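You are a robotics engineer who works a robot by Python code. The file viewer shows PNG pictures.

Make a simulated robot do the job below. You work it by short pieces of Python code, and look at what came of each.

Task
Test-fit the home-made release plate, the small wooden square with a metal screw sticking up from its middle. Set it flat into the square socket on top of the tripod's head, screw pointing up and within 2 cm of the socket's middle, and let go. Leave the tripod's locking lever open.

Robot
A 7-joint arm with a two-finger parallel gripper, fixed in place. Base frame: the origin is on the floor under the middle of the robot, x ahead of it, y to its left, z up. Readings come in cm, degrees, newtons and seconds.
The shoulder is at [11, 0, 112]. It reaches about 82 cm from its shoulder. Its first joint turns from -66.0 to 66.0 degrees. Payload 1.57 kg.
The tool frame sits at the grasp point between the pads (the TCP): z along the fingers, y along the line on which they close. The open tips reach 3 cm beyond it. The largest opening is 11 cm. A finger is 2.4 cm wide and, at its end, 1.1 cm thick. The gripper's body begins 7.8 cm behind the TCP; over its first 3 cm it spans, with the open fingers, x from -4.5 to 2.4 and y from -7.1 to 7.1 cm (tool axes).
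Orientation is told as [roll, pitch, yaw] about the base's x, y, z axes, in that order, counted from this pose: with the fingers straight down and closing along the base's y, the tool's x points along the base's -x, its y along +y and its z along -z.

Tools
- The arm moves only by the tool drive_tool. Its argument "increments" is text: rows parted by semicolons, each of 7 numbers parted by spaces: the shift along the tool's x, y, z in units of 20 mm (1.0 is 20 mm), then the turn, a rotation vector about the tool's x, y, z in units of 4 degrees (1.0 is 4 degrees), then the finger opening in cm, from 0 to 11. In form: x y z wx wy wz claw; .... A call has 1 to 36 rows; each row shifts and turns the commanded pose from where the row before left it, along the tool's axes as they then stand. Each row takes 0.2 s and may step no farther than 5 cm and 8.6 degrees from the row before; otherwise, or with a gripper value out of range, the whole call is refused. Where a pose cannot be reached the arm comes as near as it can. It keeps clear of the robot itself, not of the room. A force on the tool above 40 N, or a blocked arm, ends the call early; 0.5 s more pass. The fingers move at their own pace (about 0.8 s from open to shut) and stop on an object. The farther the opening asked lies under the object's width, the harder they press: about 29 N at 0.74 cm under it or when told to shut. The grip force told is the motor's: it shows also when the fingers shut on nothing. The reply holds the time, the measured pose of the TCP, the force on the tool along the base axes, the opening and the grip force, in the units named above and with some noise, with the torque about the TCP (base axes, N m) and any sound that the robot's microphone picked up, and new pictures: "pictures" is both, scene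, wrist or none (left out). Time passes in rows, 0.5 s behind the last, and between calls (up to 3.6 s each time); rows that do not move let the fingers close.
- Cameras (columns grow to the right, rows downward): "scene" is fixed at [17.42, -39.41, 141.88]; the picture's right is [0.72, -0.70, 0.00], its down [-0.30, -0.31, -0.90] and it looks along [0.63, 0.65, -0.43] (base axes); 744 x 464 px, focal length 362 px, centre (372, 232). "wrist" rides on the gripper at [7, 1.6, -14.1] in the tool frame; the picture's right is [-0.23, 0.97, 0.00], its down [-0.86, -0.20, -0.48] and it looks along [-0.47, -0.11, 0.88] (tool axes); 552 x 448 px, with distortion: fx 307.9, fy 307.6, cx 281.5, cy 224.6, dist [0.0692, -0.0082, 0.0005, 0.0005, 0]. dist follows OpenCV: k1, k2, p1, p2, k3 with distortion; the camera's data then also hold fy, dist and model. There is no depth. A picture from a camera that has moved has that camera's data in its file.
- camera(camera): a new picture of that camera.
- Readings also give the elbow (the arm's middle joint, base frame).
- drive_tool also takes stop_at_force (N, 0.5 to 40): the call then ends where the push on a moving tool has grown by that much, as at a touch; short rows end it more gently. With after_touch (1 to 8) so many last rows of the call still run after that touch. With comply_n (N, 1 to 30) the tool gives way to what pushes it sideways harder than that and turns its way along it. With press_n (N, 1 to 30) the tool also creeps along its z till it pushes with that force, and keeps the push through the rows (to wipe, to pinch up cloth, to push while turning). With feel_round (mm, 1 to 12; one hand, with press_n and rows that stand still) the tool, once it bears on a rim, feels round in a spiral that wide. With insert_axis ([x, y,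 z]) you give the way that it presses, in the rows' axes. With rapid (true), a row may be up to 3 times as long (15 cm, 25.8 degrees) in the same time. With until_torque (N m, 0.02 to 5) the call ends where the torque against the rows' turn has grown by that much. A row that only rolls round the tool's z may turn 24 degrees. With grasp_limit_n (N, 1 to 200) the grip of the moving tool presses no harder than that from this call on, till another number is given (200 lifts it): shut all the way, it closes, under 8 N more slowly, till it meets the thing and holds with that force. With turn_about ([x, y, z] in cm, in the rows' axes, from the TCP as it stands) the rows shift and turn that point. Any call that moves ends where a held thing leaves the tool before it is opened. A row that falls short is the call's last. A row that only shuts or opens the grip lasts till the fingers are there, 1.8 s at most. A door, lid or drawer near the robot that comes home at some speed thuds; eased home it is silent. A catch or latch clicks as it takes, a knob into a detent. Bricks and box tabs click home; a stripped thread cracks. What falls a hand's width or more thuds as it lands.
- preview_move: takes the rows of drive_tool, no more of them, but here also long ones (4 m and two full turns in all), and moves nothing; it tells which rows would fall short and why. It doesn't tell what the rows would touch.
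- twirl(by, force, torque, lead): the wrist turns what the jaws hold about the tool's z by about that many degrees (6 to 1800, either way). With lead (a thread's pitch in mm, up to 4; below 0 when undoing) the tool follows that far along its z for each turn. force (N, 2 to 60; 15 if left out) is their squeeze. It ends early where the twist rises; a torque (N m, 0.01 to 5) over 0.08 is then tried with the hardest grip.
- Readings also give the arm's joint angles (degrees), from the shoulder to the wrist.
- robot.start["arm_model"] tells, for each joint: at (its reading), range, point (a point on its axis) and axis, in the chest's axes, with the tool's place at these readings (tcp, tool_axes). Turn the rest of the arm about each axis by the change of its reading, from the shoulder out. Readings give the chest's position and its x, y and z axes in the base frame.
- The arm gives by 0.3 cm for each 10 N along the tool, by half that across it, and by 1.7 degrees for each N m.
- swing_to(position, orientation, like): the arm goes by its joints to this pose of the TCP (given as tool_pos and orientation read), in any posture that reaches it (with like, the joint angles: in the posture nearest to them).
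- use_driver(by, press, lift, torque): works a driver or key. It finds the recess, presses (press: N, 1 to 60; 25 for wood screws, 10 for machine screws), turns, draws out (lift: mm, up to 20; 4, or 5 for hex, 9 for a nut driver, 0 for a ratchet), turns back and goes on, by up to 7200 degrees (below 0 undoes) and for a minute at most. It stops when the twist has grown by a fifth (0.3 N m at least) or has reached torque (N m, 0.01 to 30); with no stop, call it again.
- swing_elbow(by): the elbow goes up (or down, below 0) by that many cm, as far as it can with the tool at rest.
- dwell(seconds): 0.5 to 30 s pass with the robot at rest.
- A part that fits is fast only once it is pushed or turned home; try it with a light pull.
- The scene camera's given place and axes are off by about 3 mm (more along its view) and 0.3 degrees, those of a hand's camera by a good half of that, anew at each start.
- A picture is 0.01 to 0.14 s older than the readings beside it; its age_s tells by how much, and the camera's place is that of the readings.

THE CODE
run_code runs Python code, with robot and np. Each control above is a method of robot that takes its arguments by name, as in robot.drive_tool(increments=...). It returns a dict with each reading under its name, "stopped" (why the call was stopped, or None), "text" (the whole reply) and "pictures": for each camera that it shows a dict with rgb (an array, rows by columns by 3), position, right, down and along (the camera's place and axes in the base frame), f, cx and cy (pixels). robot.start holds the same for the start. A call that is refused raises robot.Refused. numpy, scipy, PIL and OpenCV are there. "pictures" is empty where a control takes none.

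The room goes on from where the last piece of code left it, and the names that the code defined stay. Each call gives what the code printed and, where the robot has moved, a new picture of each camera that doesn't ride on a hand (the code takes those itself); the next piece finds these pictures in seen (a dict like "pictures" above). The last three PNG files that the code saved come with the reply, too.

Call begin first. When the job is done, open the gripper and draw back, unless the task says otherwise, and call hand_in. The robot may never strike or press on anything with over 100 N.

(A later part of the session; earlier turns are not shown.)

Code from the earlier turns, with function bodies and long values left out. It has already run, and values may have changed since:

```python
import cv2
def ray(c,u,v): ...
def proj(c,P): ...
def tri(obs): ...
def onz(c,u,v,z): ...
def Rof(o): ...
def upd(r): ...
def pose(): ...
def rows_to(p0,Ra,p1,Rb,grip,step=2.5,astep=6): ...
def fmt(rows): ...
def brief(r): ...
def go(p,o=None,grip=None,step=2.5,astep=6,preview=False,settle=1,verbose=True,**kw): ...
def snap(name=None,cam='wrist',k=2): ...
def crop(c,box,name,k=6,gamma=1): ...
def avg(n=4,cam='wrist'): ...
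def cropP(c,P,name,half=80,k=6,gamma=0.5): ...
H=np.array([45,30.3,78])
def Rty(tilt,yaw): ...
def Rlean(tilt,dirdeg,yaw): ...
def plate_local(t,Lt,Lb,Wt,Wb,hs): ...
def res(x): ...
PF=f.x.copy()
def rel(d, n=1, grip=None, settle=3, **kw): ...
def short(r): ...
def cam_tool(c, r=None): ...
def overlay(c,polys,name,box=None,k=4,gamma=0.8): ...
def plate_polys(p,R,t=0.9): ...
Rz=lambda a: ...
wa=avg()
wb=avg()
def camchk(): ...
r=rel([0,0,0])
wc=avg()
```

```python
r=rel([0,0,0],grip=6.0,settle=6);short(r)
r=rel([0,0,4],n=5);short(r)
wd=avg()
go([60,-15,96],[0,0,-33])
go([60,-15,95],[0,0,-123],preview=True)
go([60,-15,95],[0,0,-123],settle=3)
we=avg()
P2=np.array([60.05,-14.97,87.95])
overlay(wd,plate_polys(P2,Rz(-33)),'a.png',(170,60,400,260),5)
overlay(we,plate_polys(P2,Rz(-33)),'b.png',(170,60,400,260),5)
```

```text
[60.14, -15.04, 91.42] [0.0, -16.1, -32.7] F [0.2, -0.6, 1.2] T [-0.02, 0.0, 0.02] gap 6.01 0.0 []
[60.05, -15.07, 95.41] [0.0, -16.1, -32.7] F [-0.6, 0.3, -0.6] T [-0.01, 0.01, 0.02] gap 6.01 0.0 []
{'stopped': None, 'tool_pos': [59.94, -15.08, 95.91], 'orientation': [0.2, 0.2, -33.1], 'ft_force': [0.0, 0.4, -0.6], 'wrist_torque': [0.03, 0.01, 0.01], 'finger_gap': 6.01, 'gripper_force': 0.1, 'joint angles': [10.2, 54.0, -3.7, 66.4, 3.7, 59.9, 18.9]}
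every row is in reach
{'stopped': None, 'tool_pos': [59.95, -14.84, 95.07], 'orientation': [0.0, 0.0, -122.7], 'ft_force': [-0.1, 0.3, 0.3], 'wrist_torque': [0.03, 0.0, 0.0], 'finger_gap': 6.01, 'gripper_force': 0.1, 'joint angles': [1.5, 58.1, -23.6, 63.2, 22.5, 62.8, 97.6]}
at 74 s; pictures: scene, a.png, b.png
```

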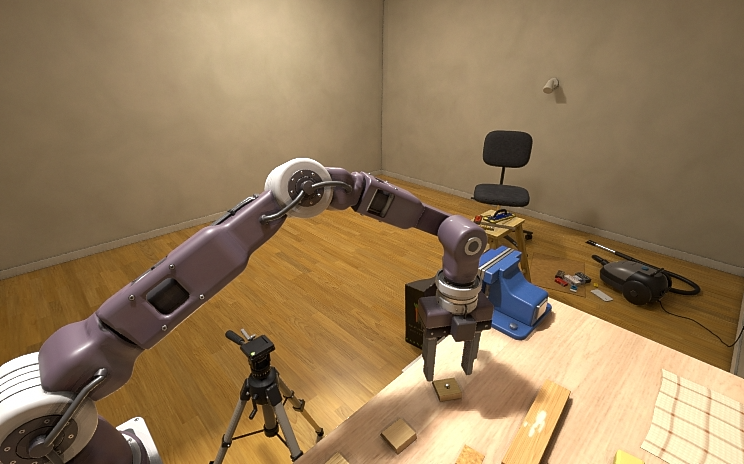

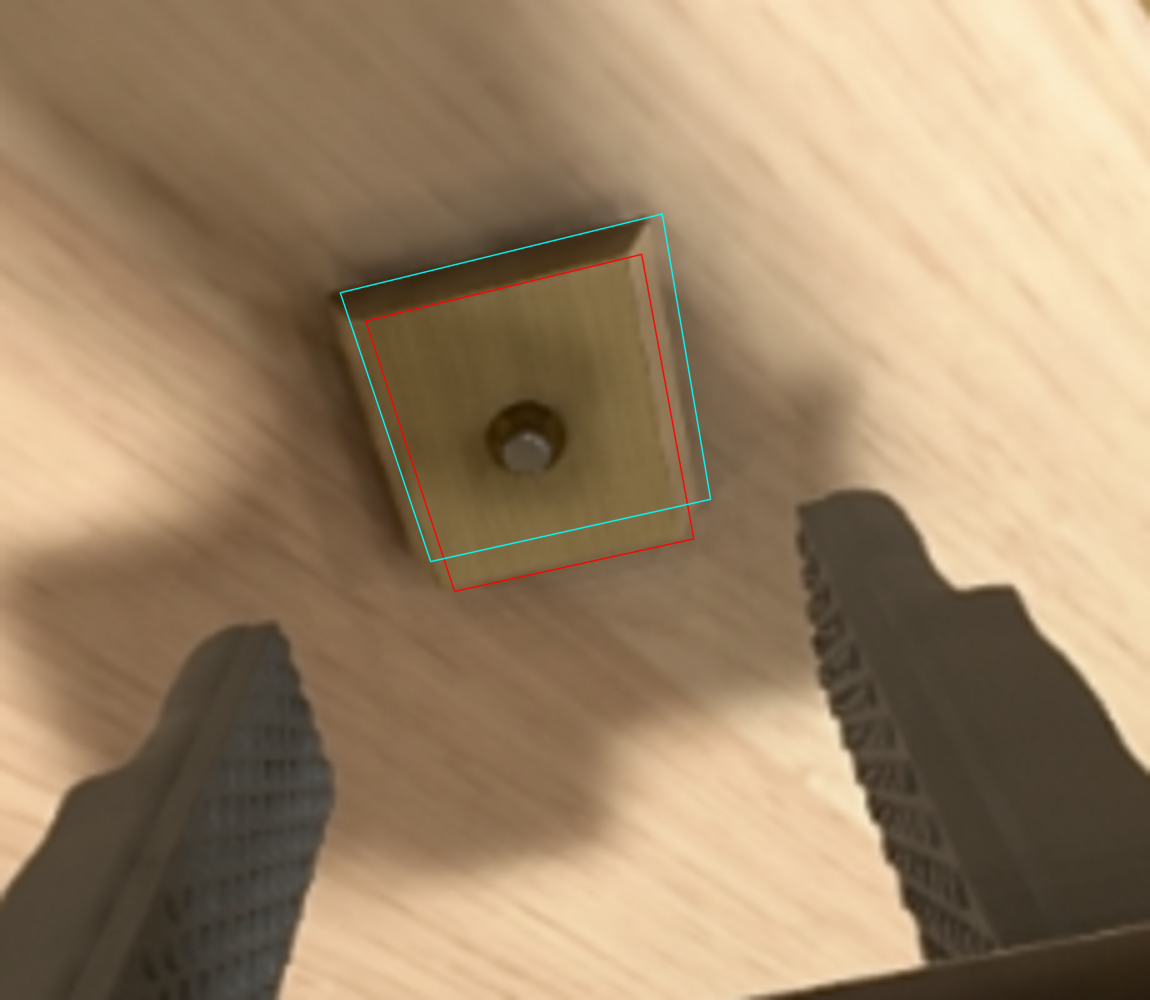

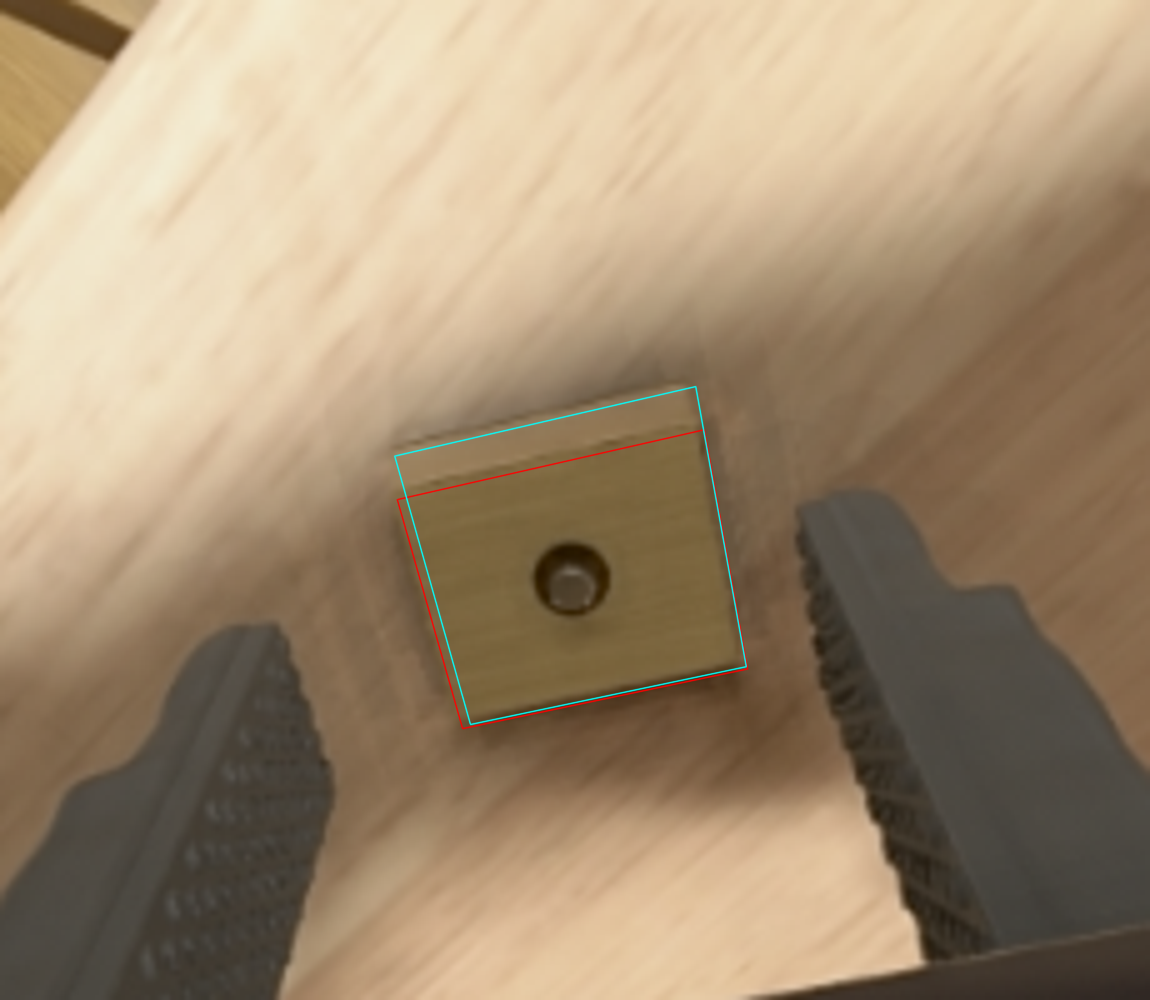

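```python
go([60.05,-14.95,92.5],[0,0,-123],step=0.5,settle=3,grip=5.2)
p=pose()[0];r=rel(np.array([60.05,-14.95,91.47])-p,n=6,stop_at_force=4);short(r)
wg=avg();overlay(wg,plate_polys(P2,Rz(-33)),'a.png',(170,90,400,290),5)
```

```text
{'stopped': None, 'tool_pos': [60.08, -14.87, 92.49], 'orientation': [-0.1, 0.0, -123.3], 'ft_force': [1.1, 0.5, 0.3], 'wrist_torque': [-0.01, -0.01, -0.01], 'finger_gap': 5.45, 'gripper_force': 0.1, 'joint angles': [1.8, 60.7, -23.1, 63.7, 23.3, 59.9, 97.5]}
[59.99, -15.09, 91.48] [-0.2, 0.0, -123.3] F [0.0, 0.5, -0.1] T [-0.03, 0.0, 0.01] gap 5.45 0.0 []
at 78 s; pictures: scene, a.png
```

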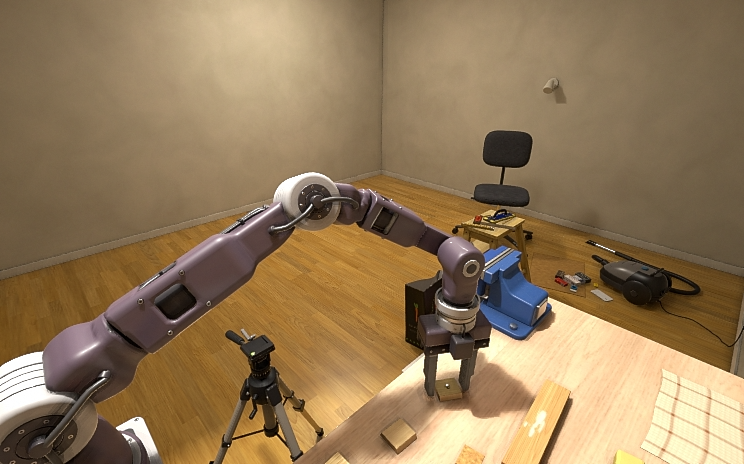

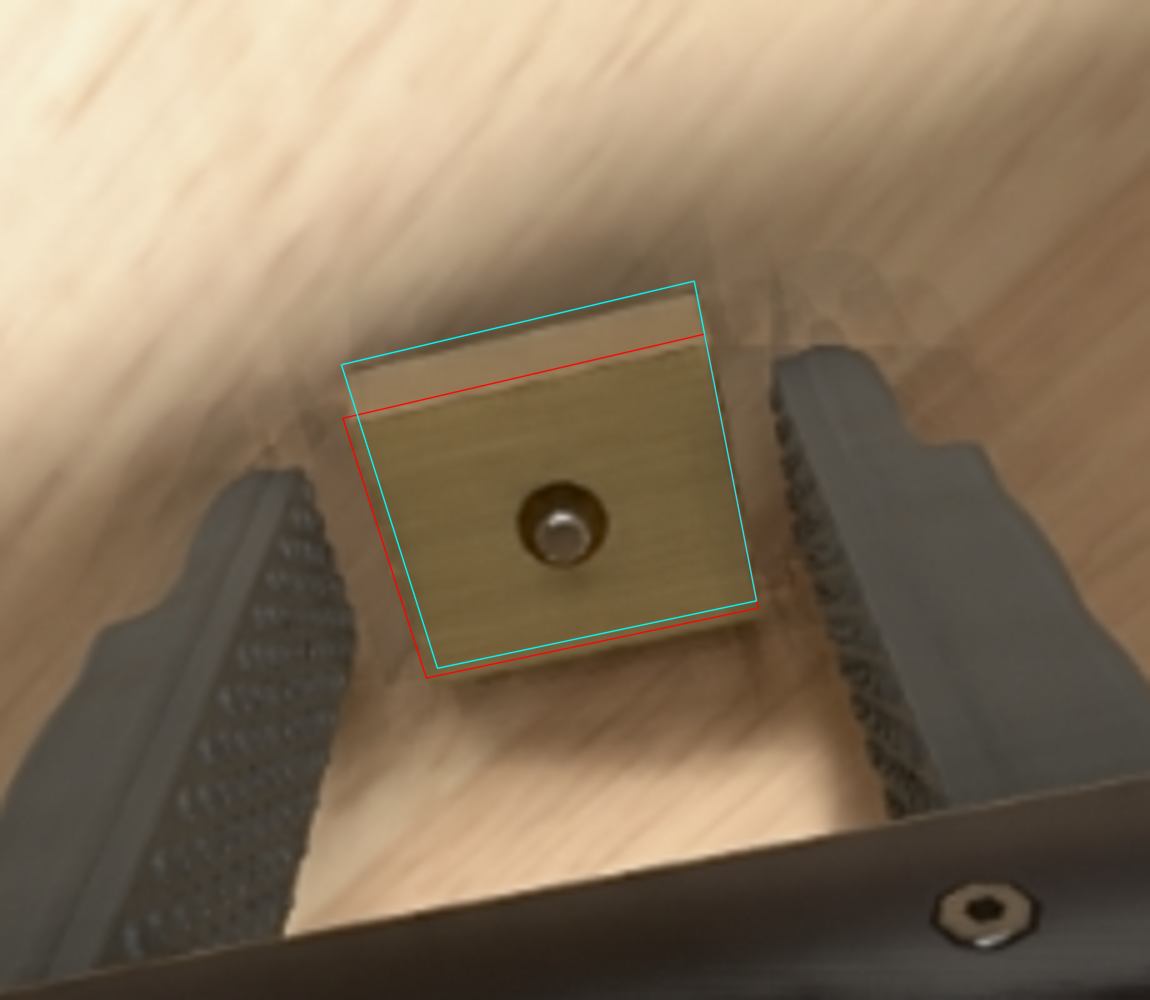

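```python
r=rel([0,0,0],grip=0,settle=9,grasp_limit_n=12);short(r)
rg=r
wh=avg(6);crop(wh,(220,130,340,250),'a.png',9,0.8)
r=rel([0,0,0.8],n=4);short(r)
r=upd(robot.dwell(seconds=2));short(r)
wi=avg(6);crop(wi,(220,130,340,250),'b.png',9,0.8)
```

```text
[59.99, -15.09, 91.49] [-0.2, 0.0, -123.3] F [-0.9, 0.3, -0.1] T [-0.01, 0.03, 0.0] gap 4.14 10.6 []
[59.92, -14.89, 92.25] [-0.2, 0.0, -123.3] F [-0.4, -0.1, -0.4] T [0.0, 0.02, -0.01] gap 4.14 11.2 []
[59.92, -14.89, 92.24] [-0.2, 0.0, -123.3] F [-0.2, -0.4, 0.6] T [0.02, 0.02, 0.0] gap 4.14 10.8 []
at 85 s; pictures: scene, a.png, b.png
```

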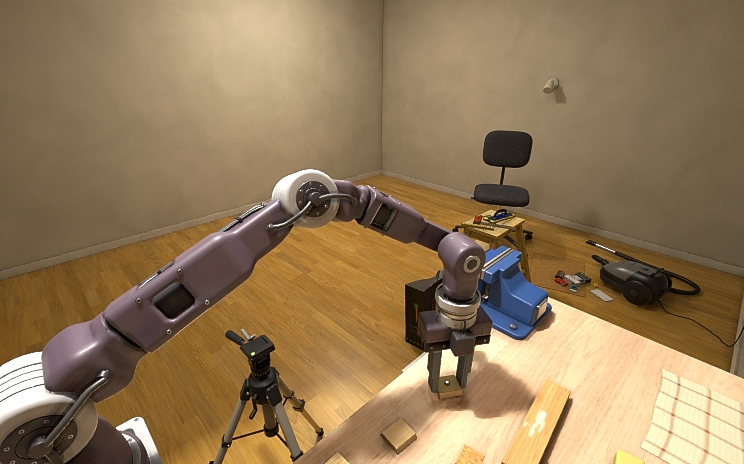

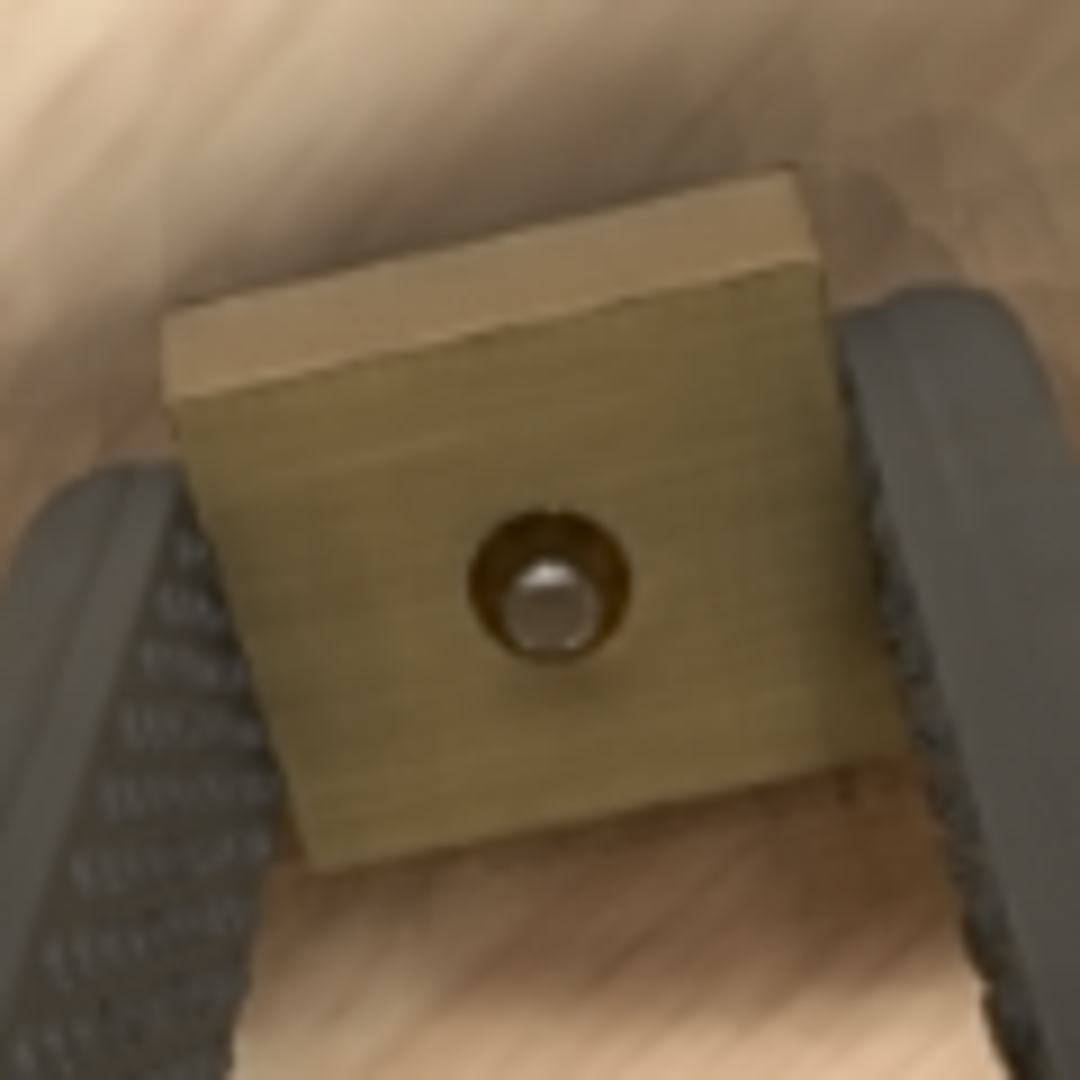

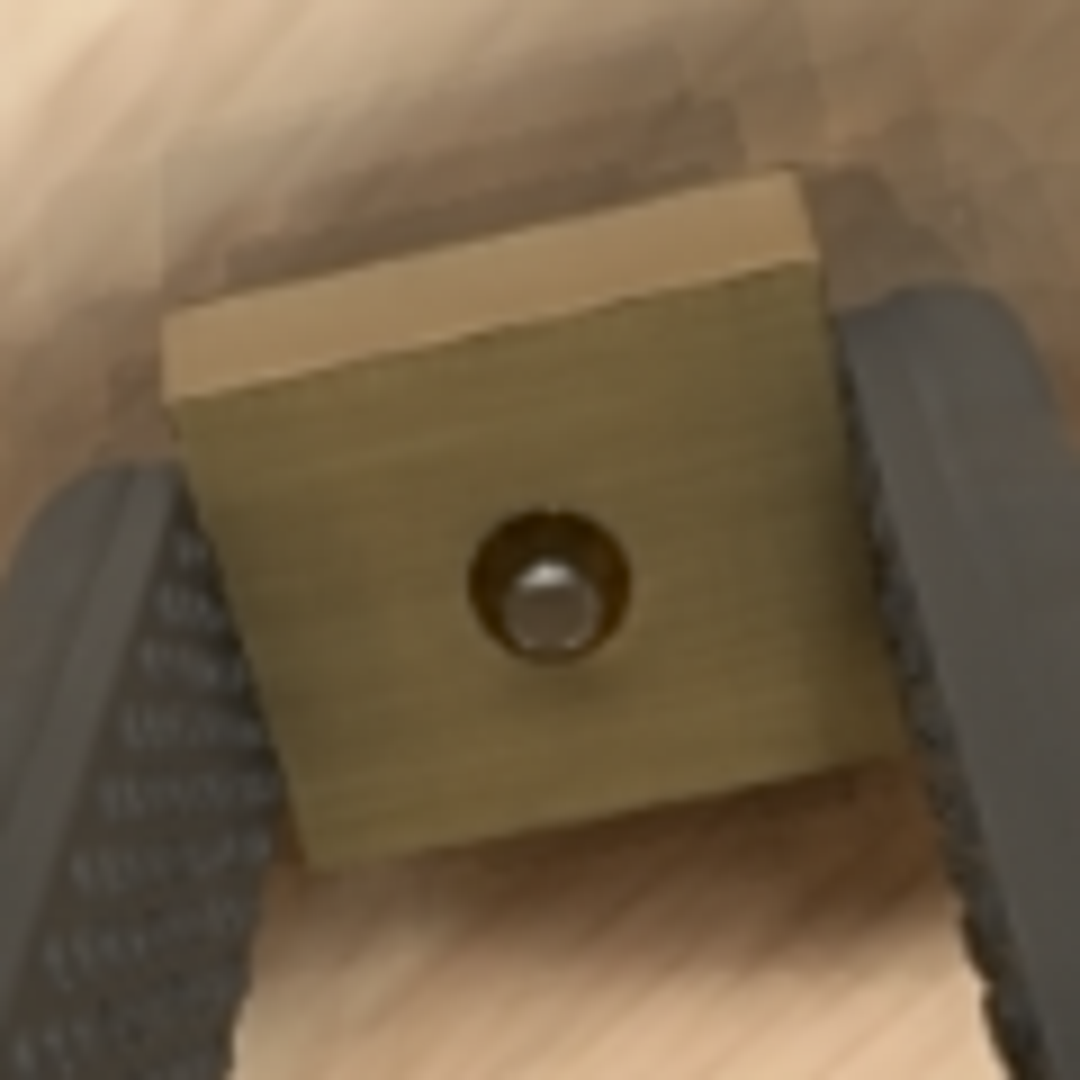

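```python
go([60,-15,96],[0,0,-90],step=1,astep=4)
wj=avg();print('diff',np.abs(wj['rgb'][170:210,260:300]-wi['rgb'][170:210,260:300]).mean())
go([45,30.3,96],[0,0,-90],preview=True)
go([45,30.3,96],[0,0,-90],step=1.5)
go([44.9,30.3,90],[0,0,-90],step=1,settle=3)
wk=avg(6);crop(wk,(170,70,400,290),'a.png',5,0.6)
```

```text
{'stopped': 'stopped in row 10: the held thing left the tool; the commanded pose is now the measured one', 'tool_pos': [60.05, -15.1, 96.04], 'orientation': [0.1, 0.1, -89.8], 'ft_force': [0.7, 0.9, 0.3], 'wrist_torque': [-0.03, -0.02, -0.02], 'finger_gap': 1.77, 'gripper_force': 0.1, 'joint angles': [4.7, 55.9, -16.4, 63.9, 15.3, 62.0, 68.5]}
diff 14.266875
every row is in reach
{'stopped': None, 'tool_pos': [44.99, 30.47, 95.78], 'orientation': [0.1, -0.2, -89.9], 'ft_force': [0.8, 0.7, 0.0], 'wrist_torque': [-0.01, 0.02, 0.01], 'finger_gap': 0.01, 'gripper_force': 22.0, 'joint angles': [-55.2, 46.4, -13.0, 85.3, 12.0, 49.6, 128.3]}
{'stopped': None, 'tool_pos': [44.74, 30.11, 90.2], 'orientation': [0.3, -0.2, -90.4], 'ft_force': [-0.2, 0.1, 0.6], 'wrist_torque': [0.01, 0.0, -0.02], 'finger_gap': 0.01, 'gripper_force': 22.6, 'joint angles': [-54.7, 52.4, -12.1, 87.7, 14.3, 41.3, 126.8]}
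at 97 s; pictures: scene, a.png
```

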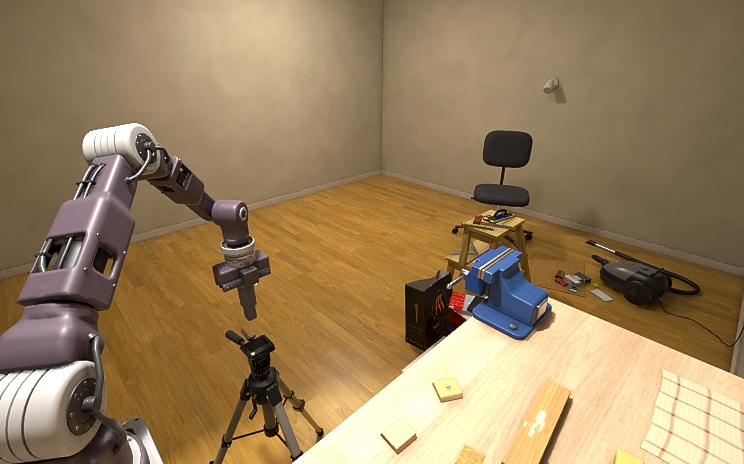

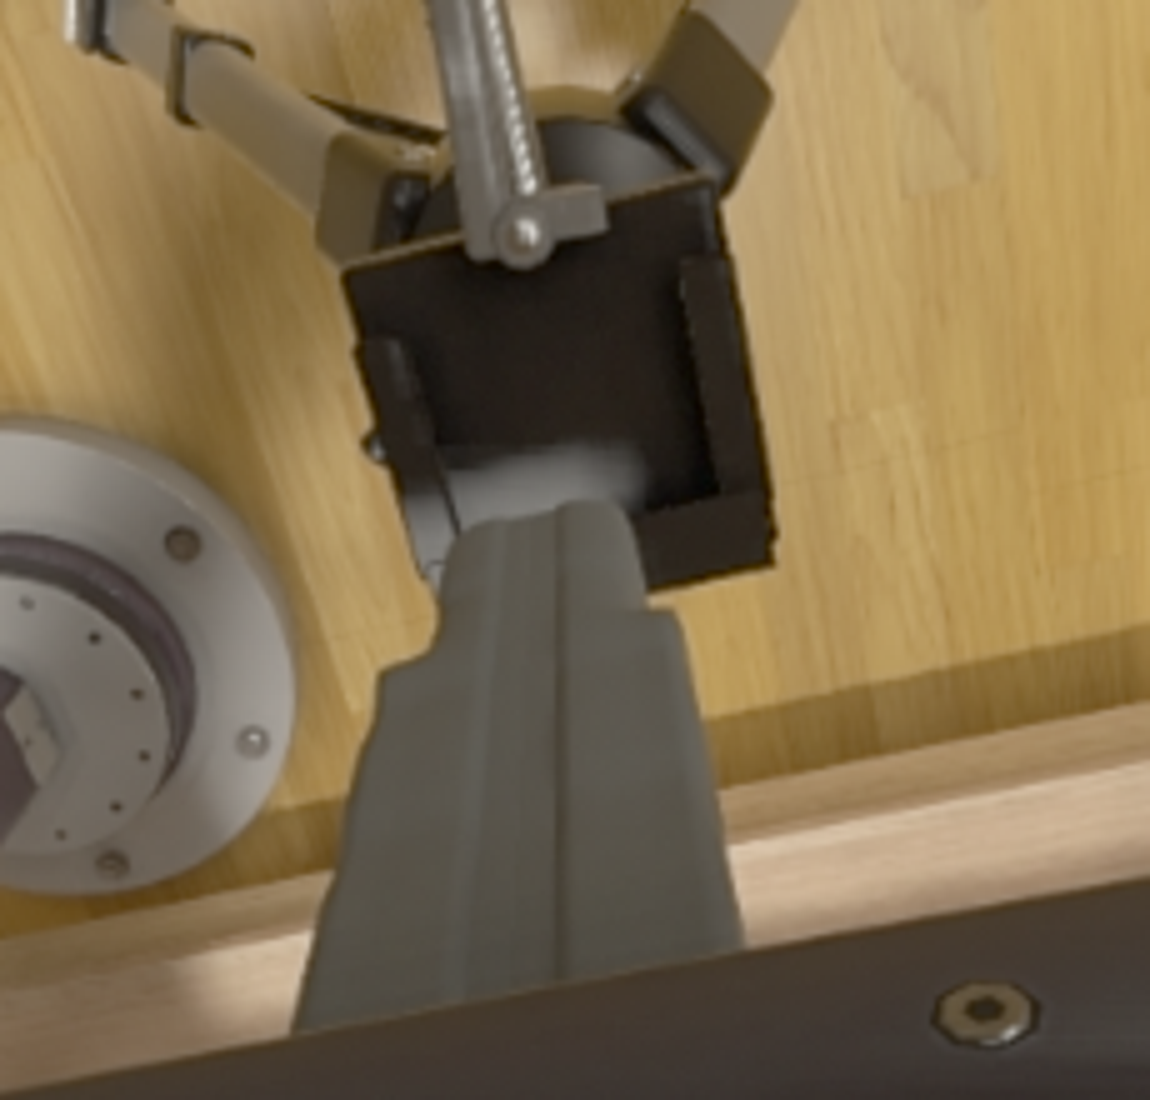

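```python
overlay(wj,plate_polys(P2,Rz(-33)),'a.png',(170,60,400,260),5)
crop(seen['scene'],(400,350,500,430),'b.png',10,1.3)
```

```text
at 97 s; pictures: a.png, b.png
```

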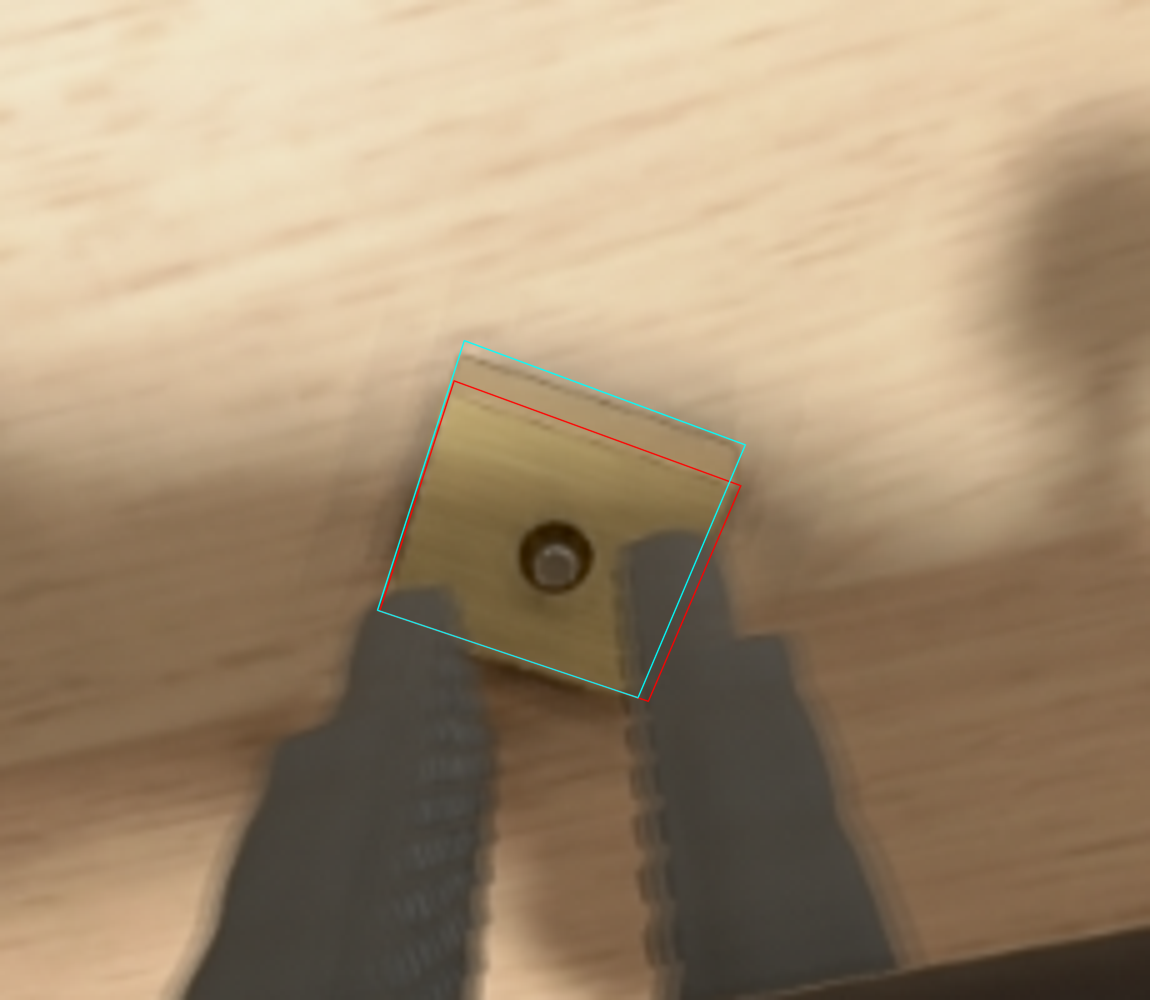

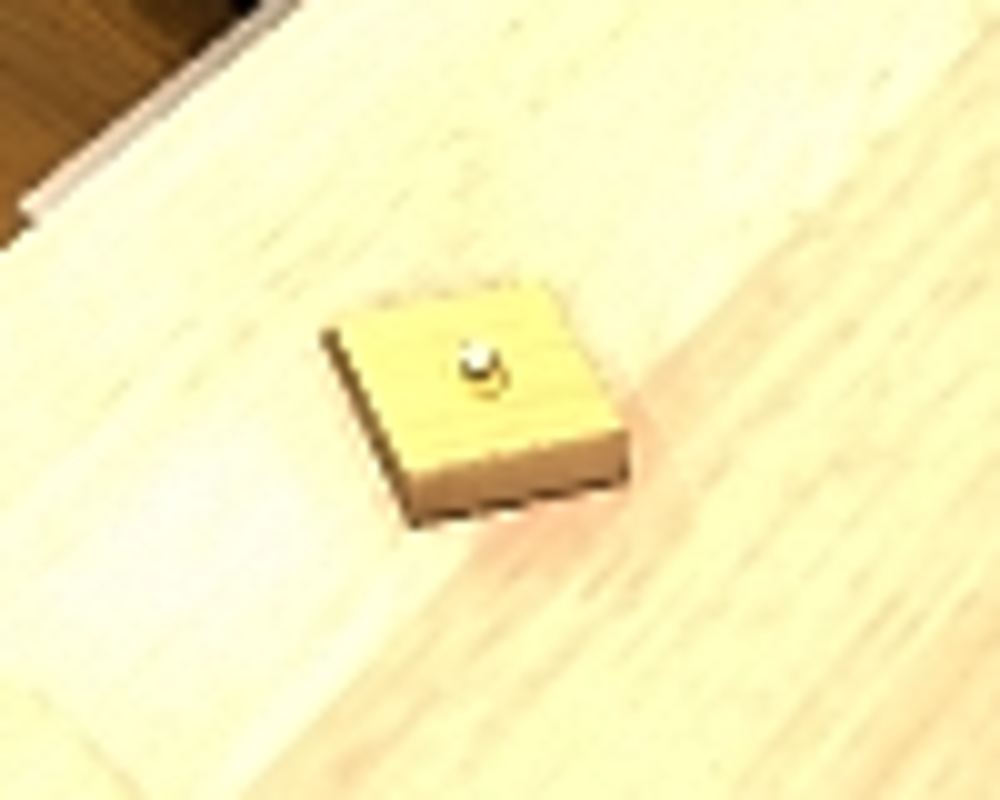

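```python
def shift(c1,c2,box):
    a=c1['rgb'][box[1]:box[3],box[0]:box[2]].mean(2).astype(np.float32);b=c2['rgb'][box[1]:box[3],box[0]:box[2]].mean(2).astype(np.float32)
    M=np.eye(2,3,dtype=np.float32)
    cc,M=cv2.findTransformECC(a,b,M,cv2.MOTION_TRANSLATION,(3,100,1e-6),None,1)
    return round(cc,3),M[:,2].round(2)
print(shift(wh,wi,(268,182,296,208)),shift(wa,wb,(268,180,292,200)),shift(wa,wc,(268,180,292,200)))
r=rel([0,0,0],grip=0.5,settle=5);short(r)
go([44.9,30.2,82.5],[0,0,-90],step=1,settle=3)
wl=avg(6);crop(wl,(170,70,400,290),'a.png',5,0.6)
```

```text
(0.998, array([-0.  ,  0.01], dtype=float32)) (0.995, array([-0.04,  0.07], dtype=float32)) (0.982, array([ 0.26, -0.18], dtype=float32))
[44.74, 30.12, 90.21] [0.3, -0.2, -90.4] F [0.5, 0.1, 0.3] T [-0.01, 0.02, -0.02] gap 0.41 0.0 []
{'stopped': None, 'tool_pos': [44.9, 30.32, 82.45], 'orientation': [-0.3, 0.3, -89.9], 'ft_force': [-0.3, 0.4, -0.8], 'wrist_torque': [-0.02, 0.03, -0.01], 'finger_gap': 0.41, 'gripper_force': 0.0, 'joint angles': [-52.8, 62.6, -9.7, 85.4, 16.3, 33.5, 124.5]}
at 100 s; pictures: scene, a.png
```

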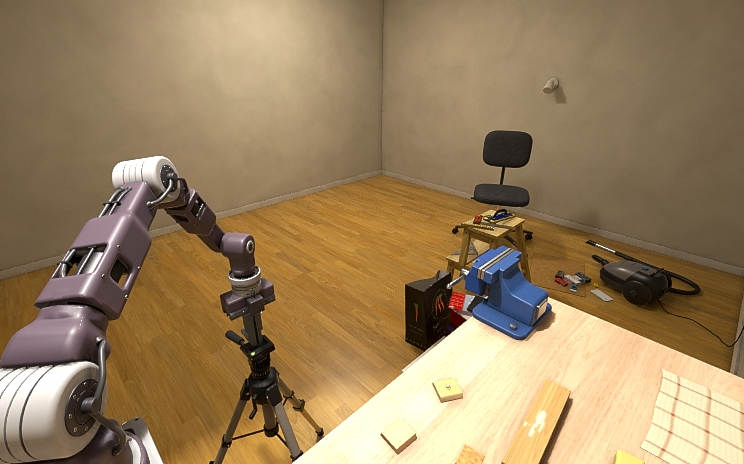

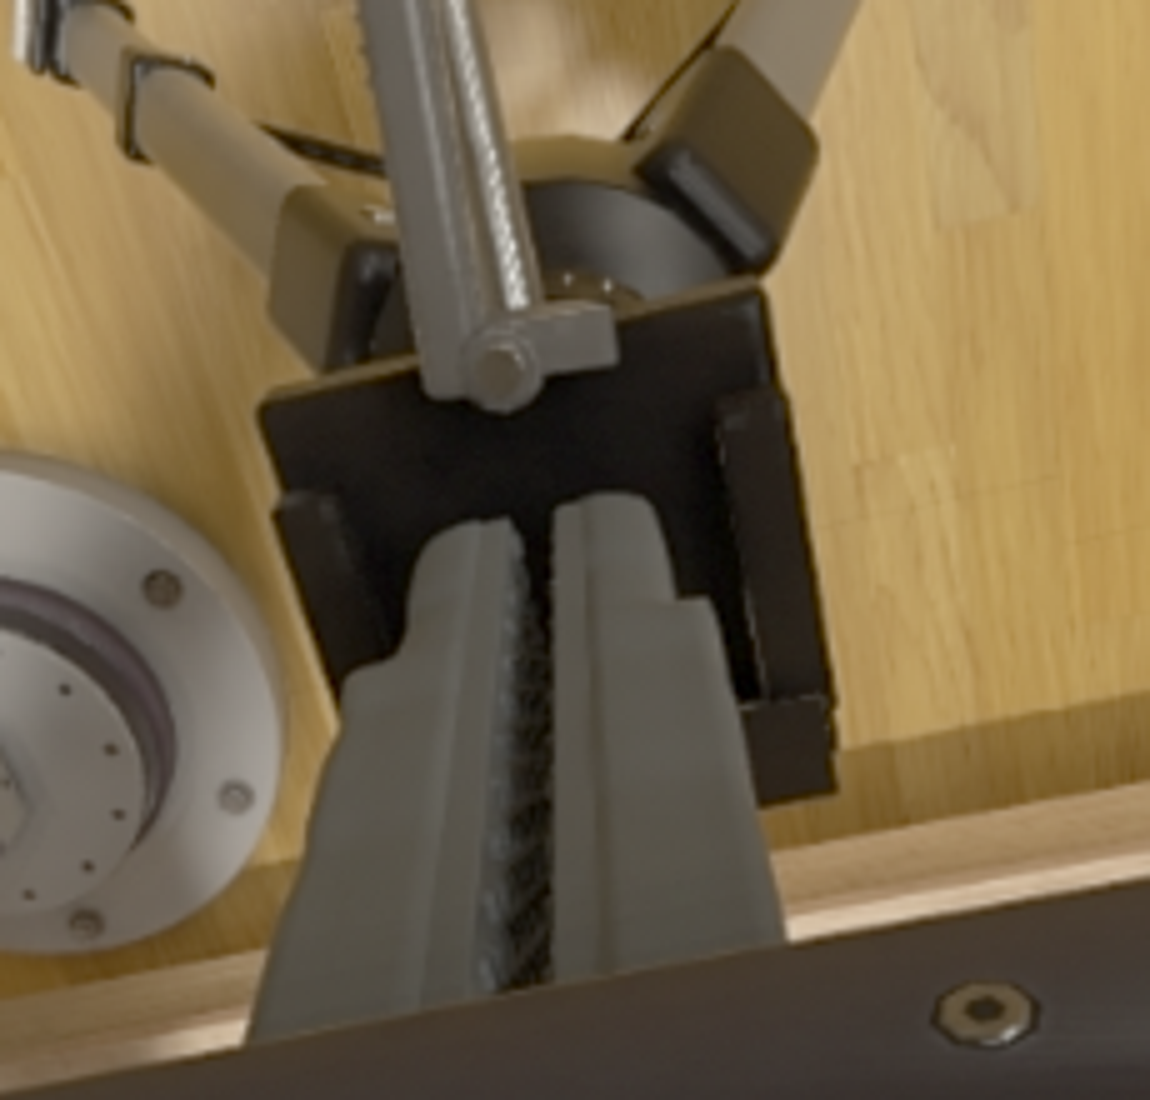

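```python
def feel(zmin,dz=0.06,F=1.6):
    for i in range(40):
        if pose()[0][2]<zmin:break
        r=rel([0,0,-dz],settle=5);short(r)
        if r['ft_force'][2]>F:break
    return r
r=rel([0,0,-1.3],n=8,stop_at_force=3);short(r)
r=feel(80.0,0.08)
wm=avg(6);crop(wm,(170,90,400,290),'a.png',5,0.55)
r=rel([0,0,2.2],n=4);short(r)
r=rel([0,0,0],grip=4.4,settle=8);short(r)
```

```text
[45.04, 30.33, 81.31] [-0.2, 0.3, -89.9] F [-0.6, -1.2, 0.9] T [0.03, 0.01, 0.03] gap 0.41 0.0 ["stopped in row 10: the force on the tool changed by as much as was asked; the commanded pose now lies on the row's line, as far along as the tool got"]
[45.04, 30.33, 81.3] [-0.2, 0.3, -89.9] F [-0.8, 0.7, 2.2] T [0.02, 0.0, -0.02] gap 0.36 0.1 []
[45.07, 30.26, 83.19] [-0.2, 0.3, -89.9] F [-0.1, -0.2, -0.1] T [0.0, 0.01, 0.01] gap 0.39 0.0 []
[45.07, 30.26, 83.19] [-0.2, 0.3, -89.9] F [0.1, -1.0, -0.2] T [-0.03, -0.02, -0.03] gap 4.35 0.1 []
at 108 s; pictures: scene, a.png
```

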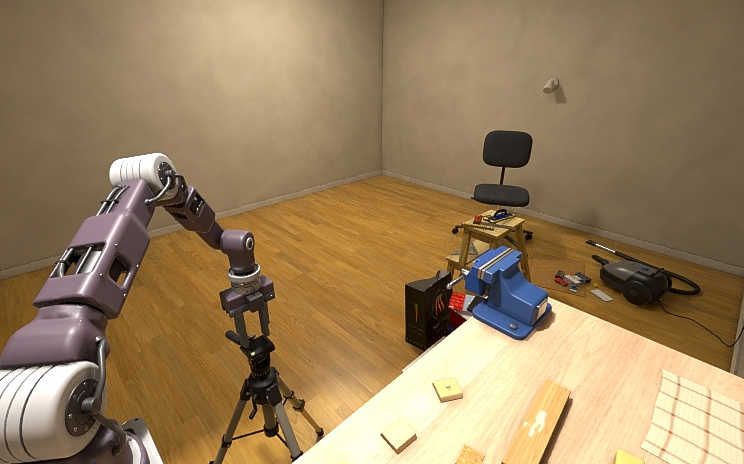

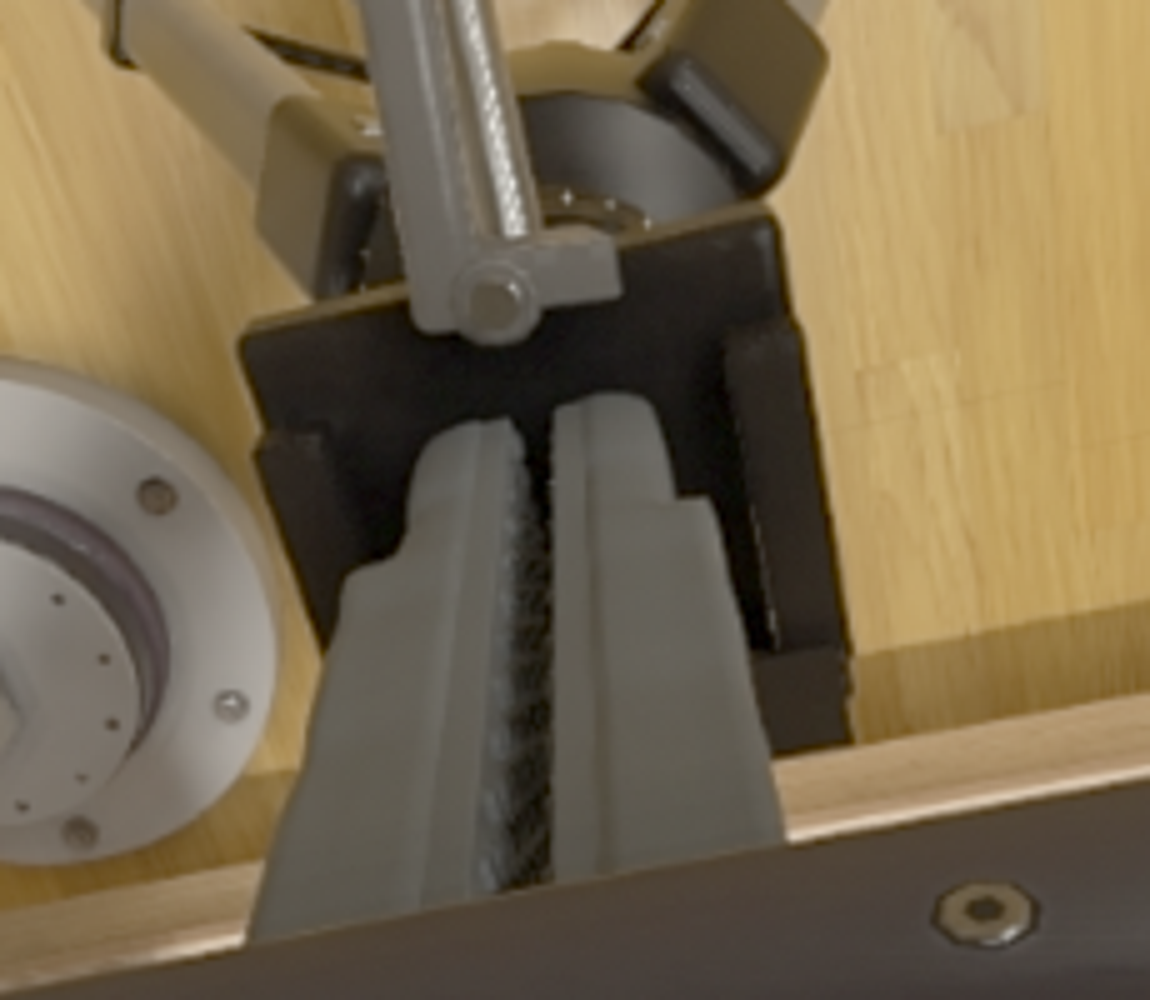

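```python
r=rel([-0.1,0,-0.6],n=4,stop_at_force=3);short(r)
r=rel([0,0,-1.0],n=16,settle=0,stop_at_force=2.5);short(r)
r=feel(81.2,0.06)
wn=avg(6);crop(wn,(170,90,400,290),'a.png',5,0.55)
r=rel([0,0,3],n=4);short(r)
r=rel([0,0,0],grip=11,settle=8);short(r)
wo=avg(8);cropP(wo,H,'b.png',70,8,0.5)
```

```text
[44.93, 30.38, 82.72] [-0.2, 0.3, -89.9] F [-0.2, 0.0, 0.3] T [0.02, -0.02, -0.01] gap 4.35 0.0 []
[44.88, 30.35, 81.88] [-0.2, 0.3, -89.9] F [0.2, 0.3, -0.3] T [-0.02, -0.05, 0.03] gap 4.35 0.1 ["stopped in row 16: the force on the tool changed by as much as was asked; the commanded pose now lies on the row's line, as far along as the tool got"]
[44.88, 30.35, 81.88] [-0.2, 0.2, -89.8] F [-1.0, -0.1, 2.5] T [-0.01, -0.05, -0.02] gap 4.38 0.1 []
[44.95, 30.21, 84.88] [-0.3, 0.2, -89.8] F [-0.7, 0.5, -0.1] T [-0.01, 0.01, -0.03] gap 4.4 0.1 []
[44.94, 30.21, 84.93] [-0.3, 0.2, -89.8] F [0.0, 0.1, 0.4] T [0.0, 0.01, -0.02] gap 11.0 0.1 []
b.png (213, 101, 353, 241) 8
at 119 s; pictures: scene, a.png, b.png
```

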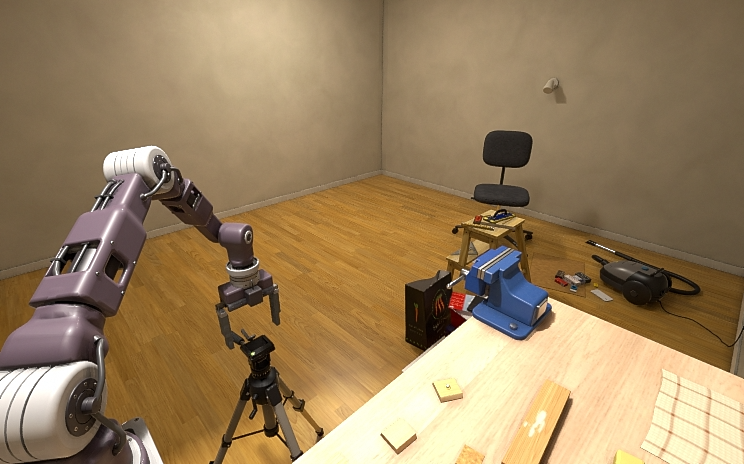

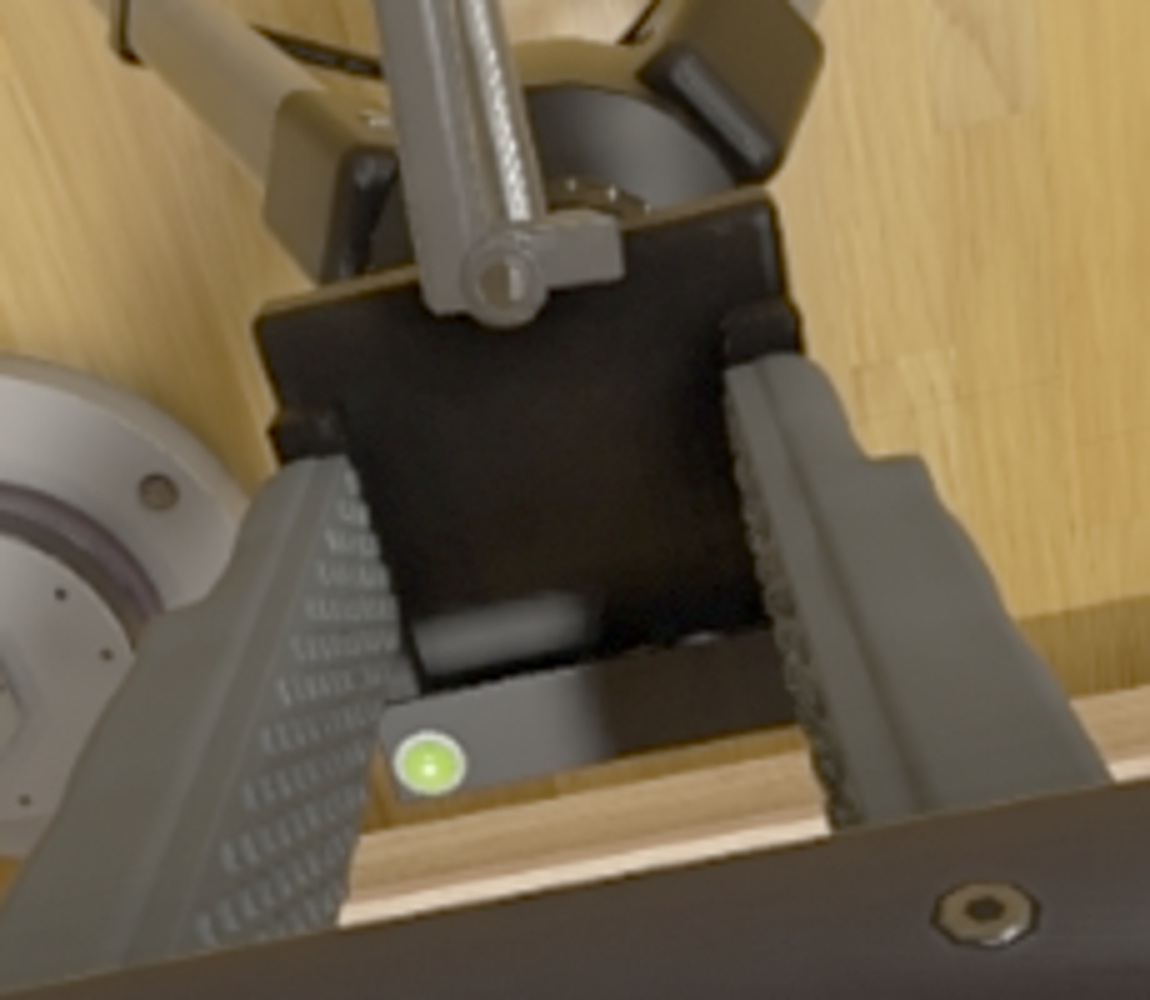

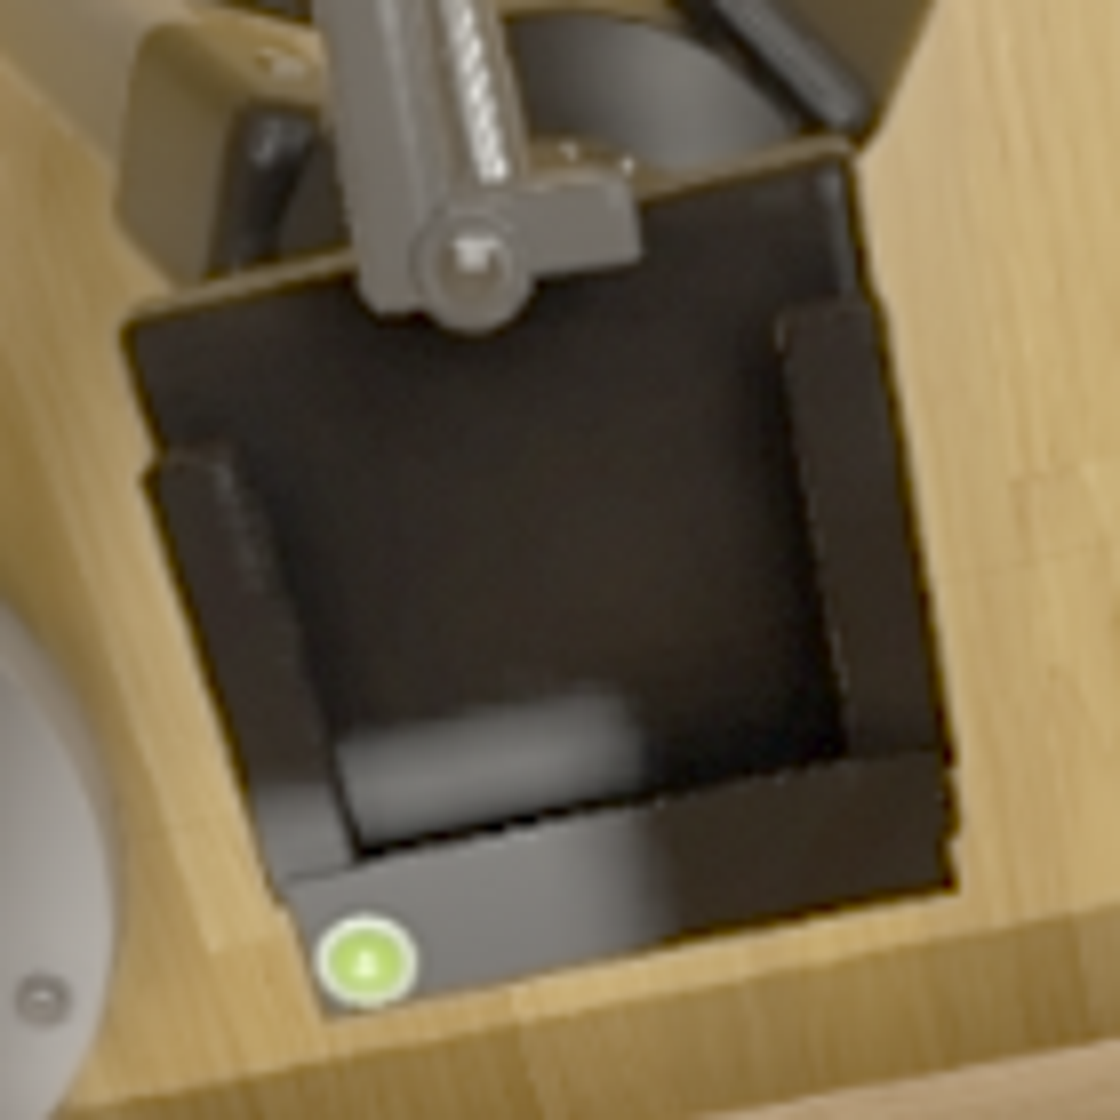

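```python
go([44.9,30.2,90],[0,0,-90])
go([42,29,90],[0,0,0])
go([38.5,29,85],Rlean(35,0,0),preview=True)
```

```text
{'stopped': None, 'tool_pos': [44.94, 30.39, 89.94], 'orientation': [0.2, -0.1, -89.8], 'ft_force': [0.4, -0.3, -0.3], 'wrist_torque': [-0.02, 0.0, 0.03], 'finger_gap': 11.0, 'gripper_force': 0.1, 'joint angles': [-55.0, 53.0, -12.9, 87.1, 15.3, 41.5, 125.6]}
{'stopped': None, 'tool_pos': [42.01, 28.84, 89.99], 'orientation': [0.2, 0.1, -0.1], 'ft_force': [-0.5, -0.4, -0.3], 'wrist_torque': [0.02, -0.02, -0.01], 'finger_gap': 11.0, 'gripper_force': 0.0, 'joint angles': [-44.1, 46.9, 7.7, 101.9, -10.3, 31.8, 58.4]}
every row is in reach
at 124 s; pictures: scene
```

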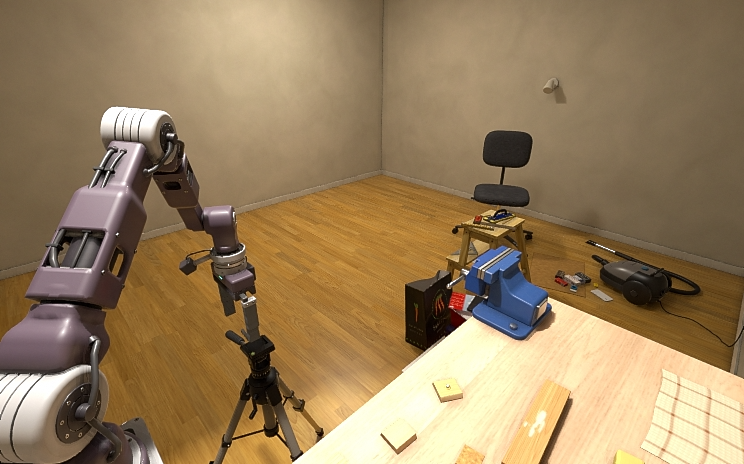

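```python
r=go([40,29,85],Rlean(35,0,0),settle=3,step=1,astep=4);print(r['elbow'])
wp=avg(8);cropP(wp,[45,30.3,78.5],'a.png',70,8,0.5)
crop(wp,(0,0,552,448),'w.png',2,0.7)
```

```text
{'stopped': None, 'tool_pos': [40.01, 28.96, 84.92], 'orientation': [0.1, -34.9, -0.2], 'ft_force': [0.7, 0.0, 0.2], 'wrist_torque': [0.0, -0.01, -0.01], 'finger_gap': 11.0, 'gripper_force': 0.1, 'joint angles': [-19.8, 78.2, 55.6, 132.0, -120.2, 88.7, 157.6]}
[41.4, 13.3, 117.22]
a.png (230, 98, 370, 238) 8
at 128 s; pictures: scene, a.png, w.png
```

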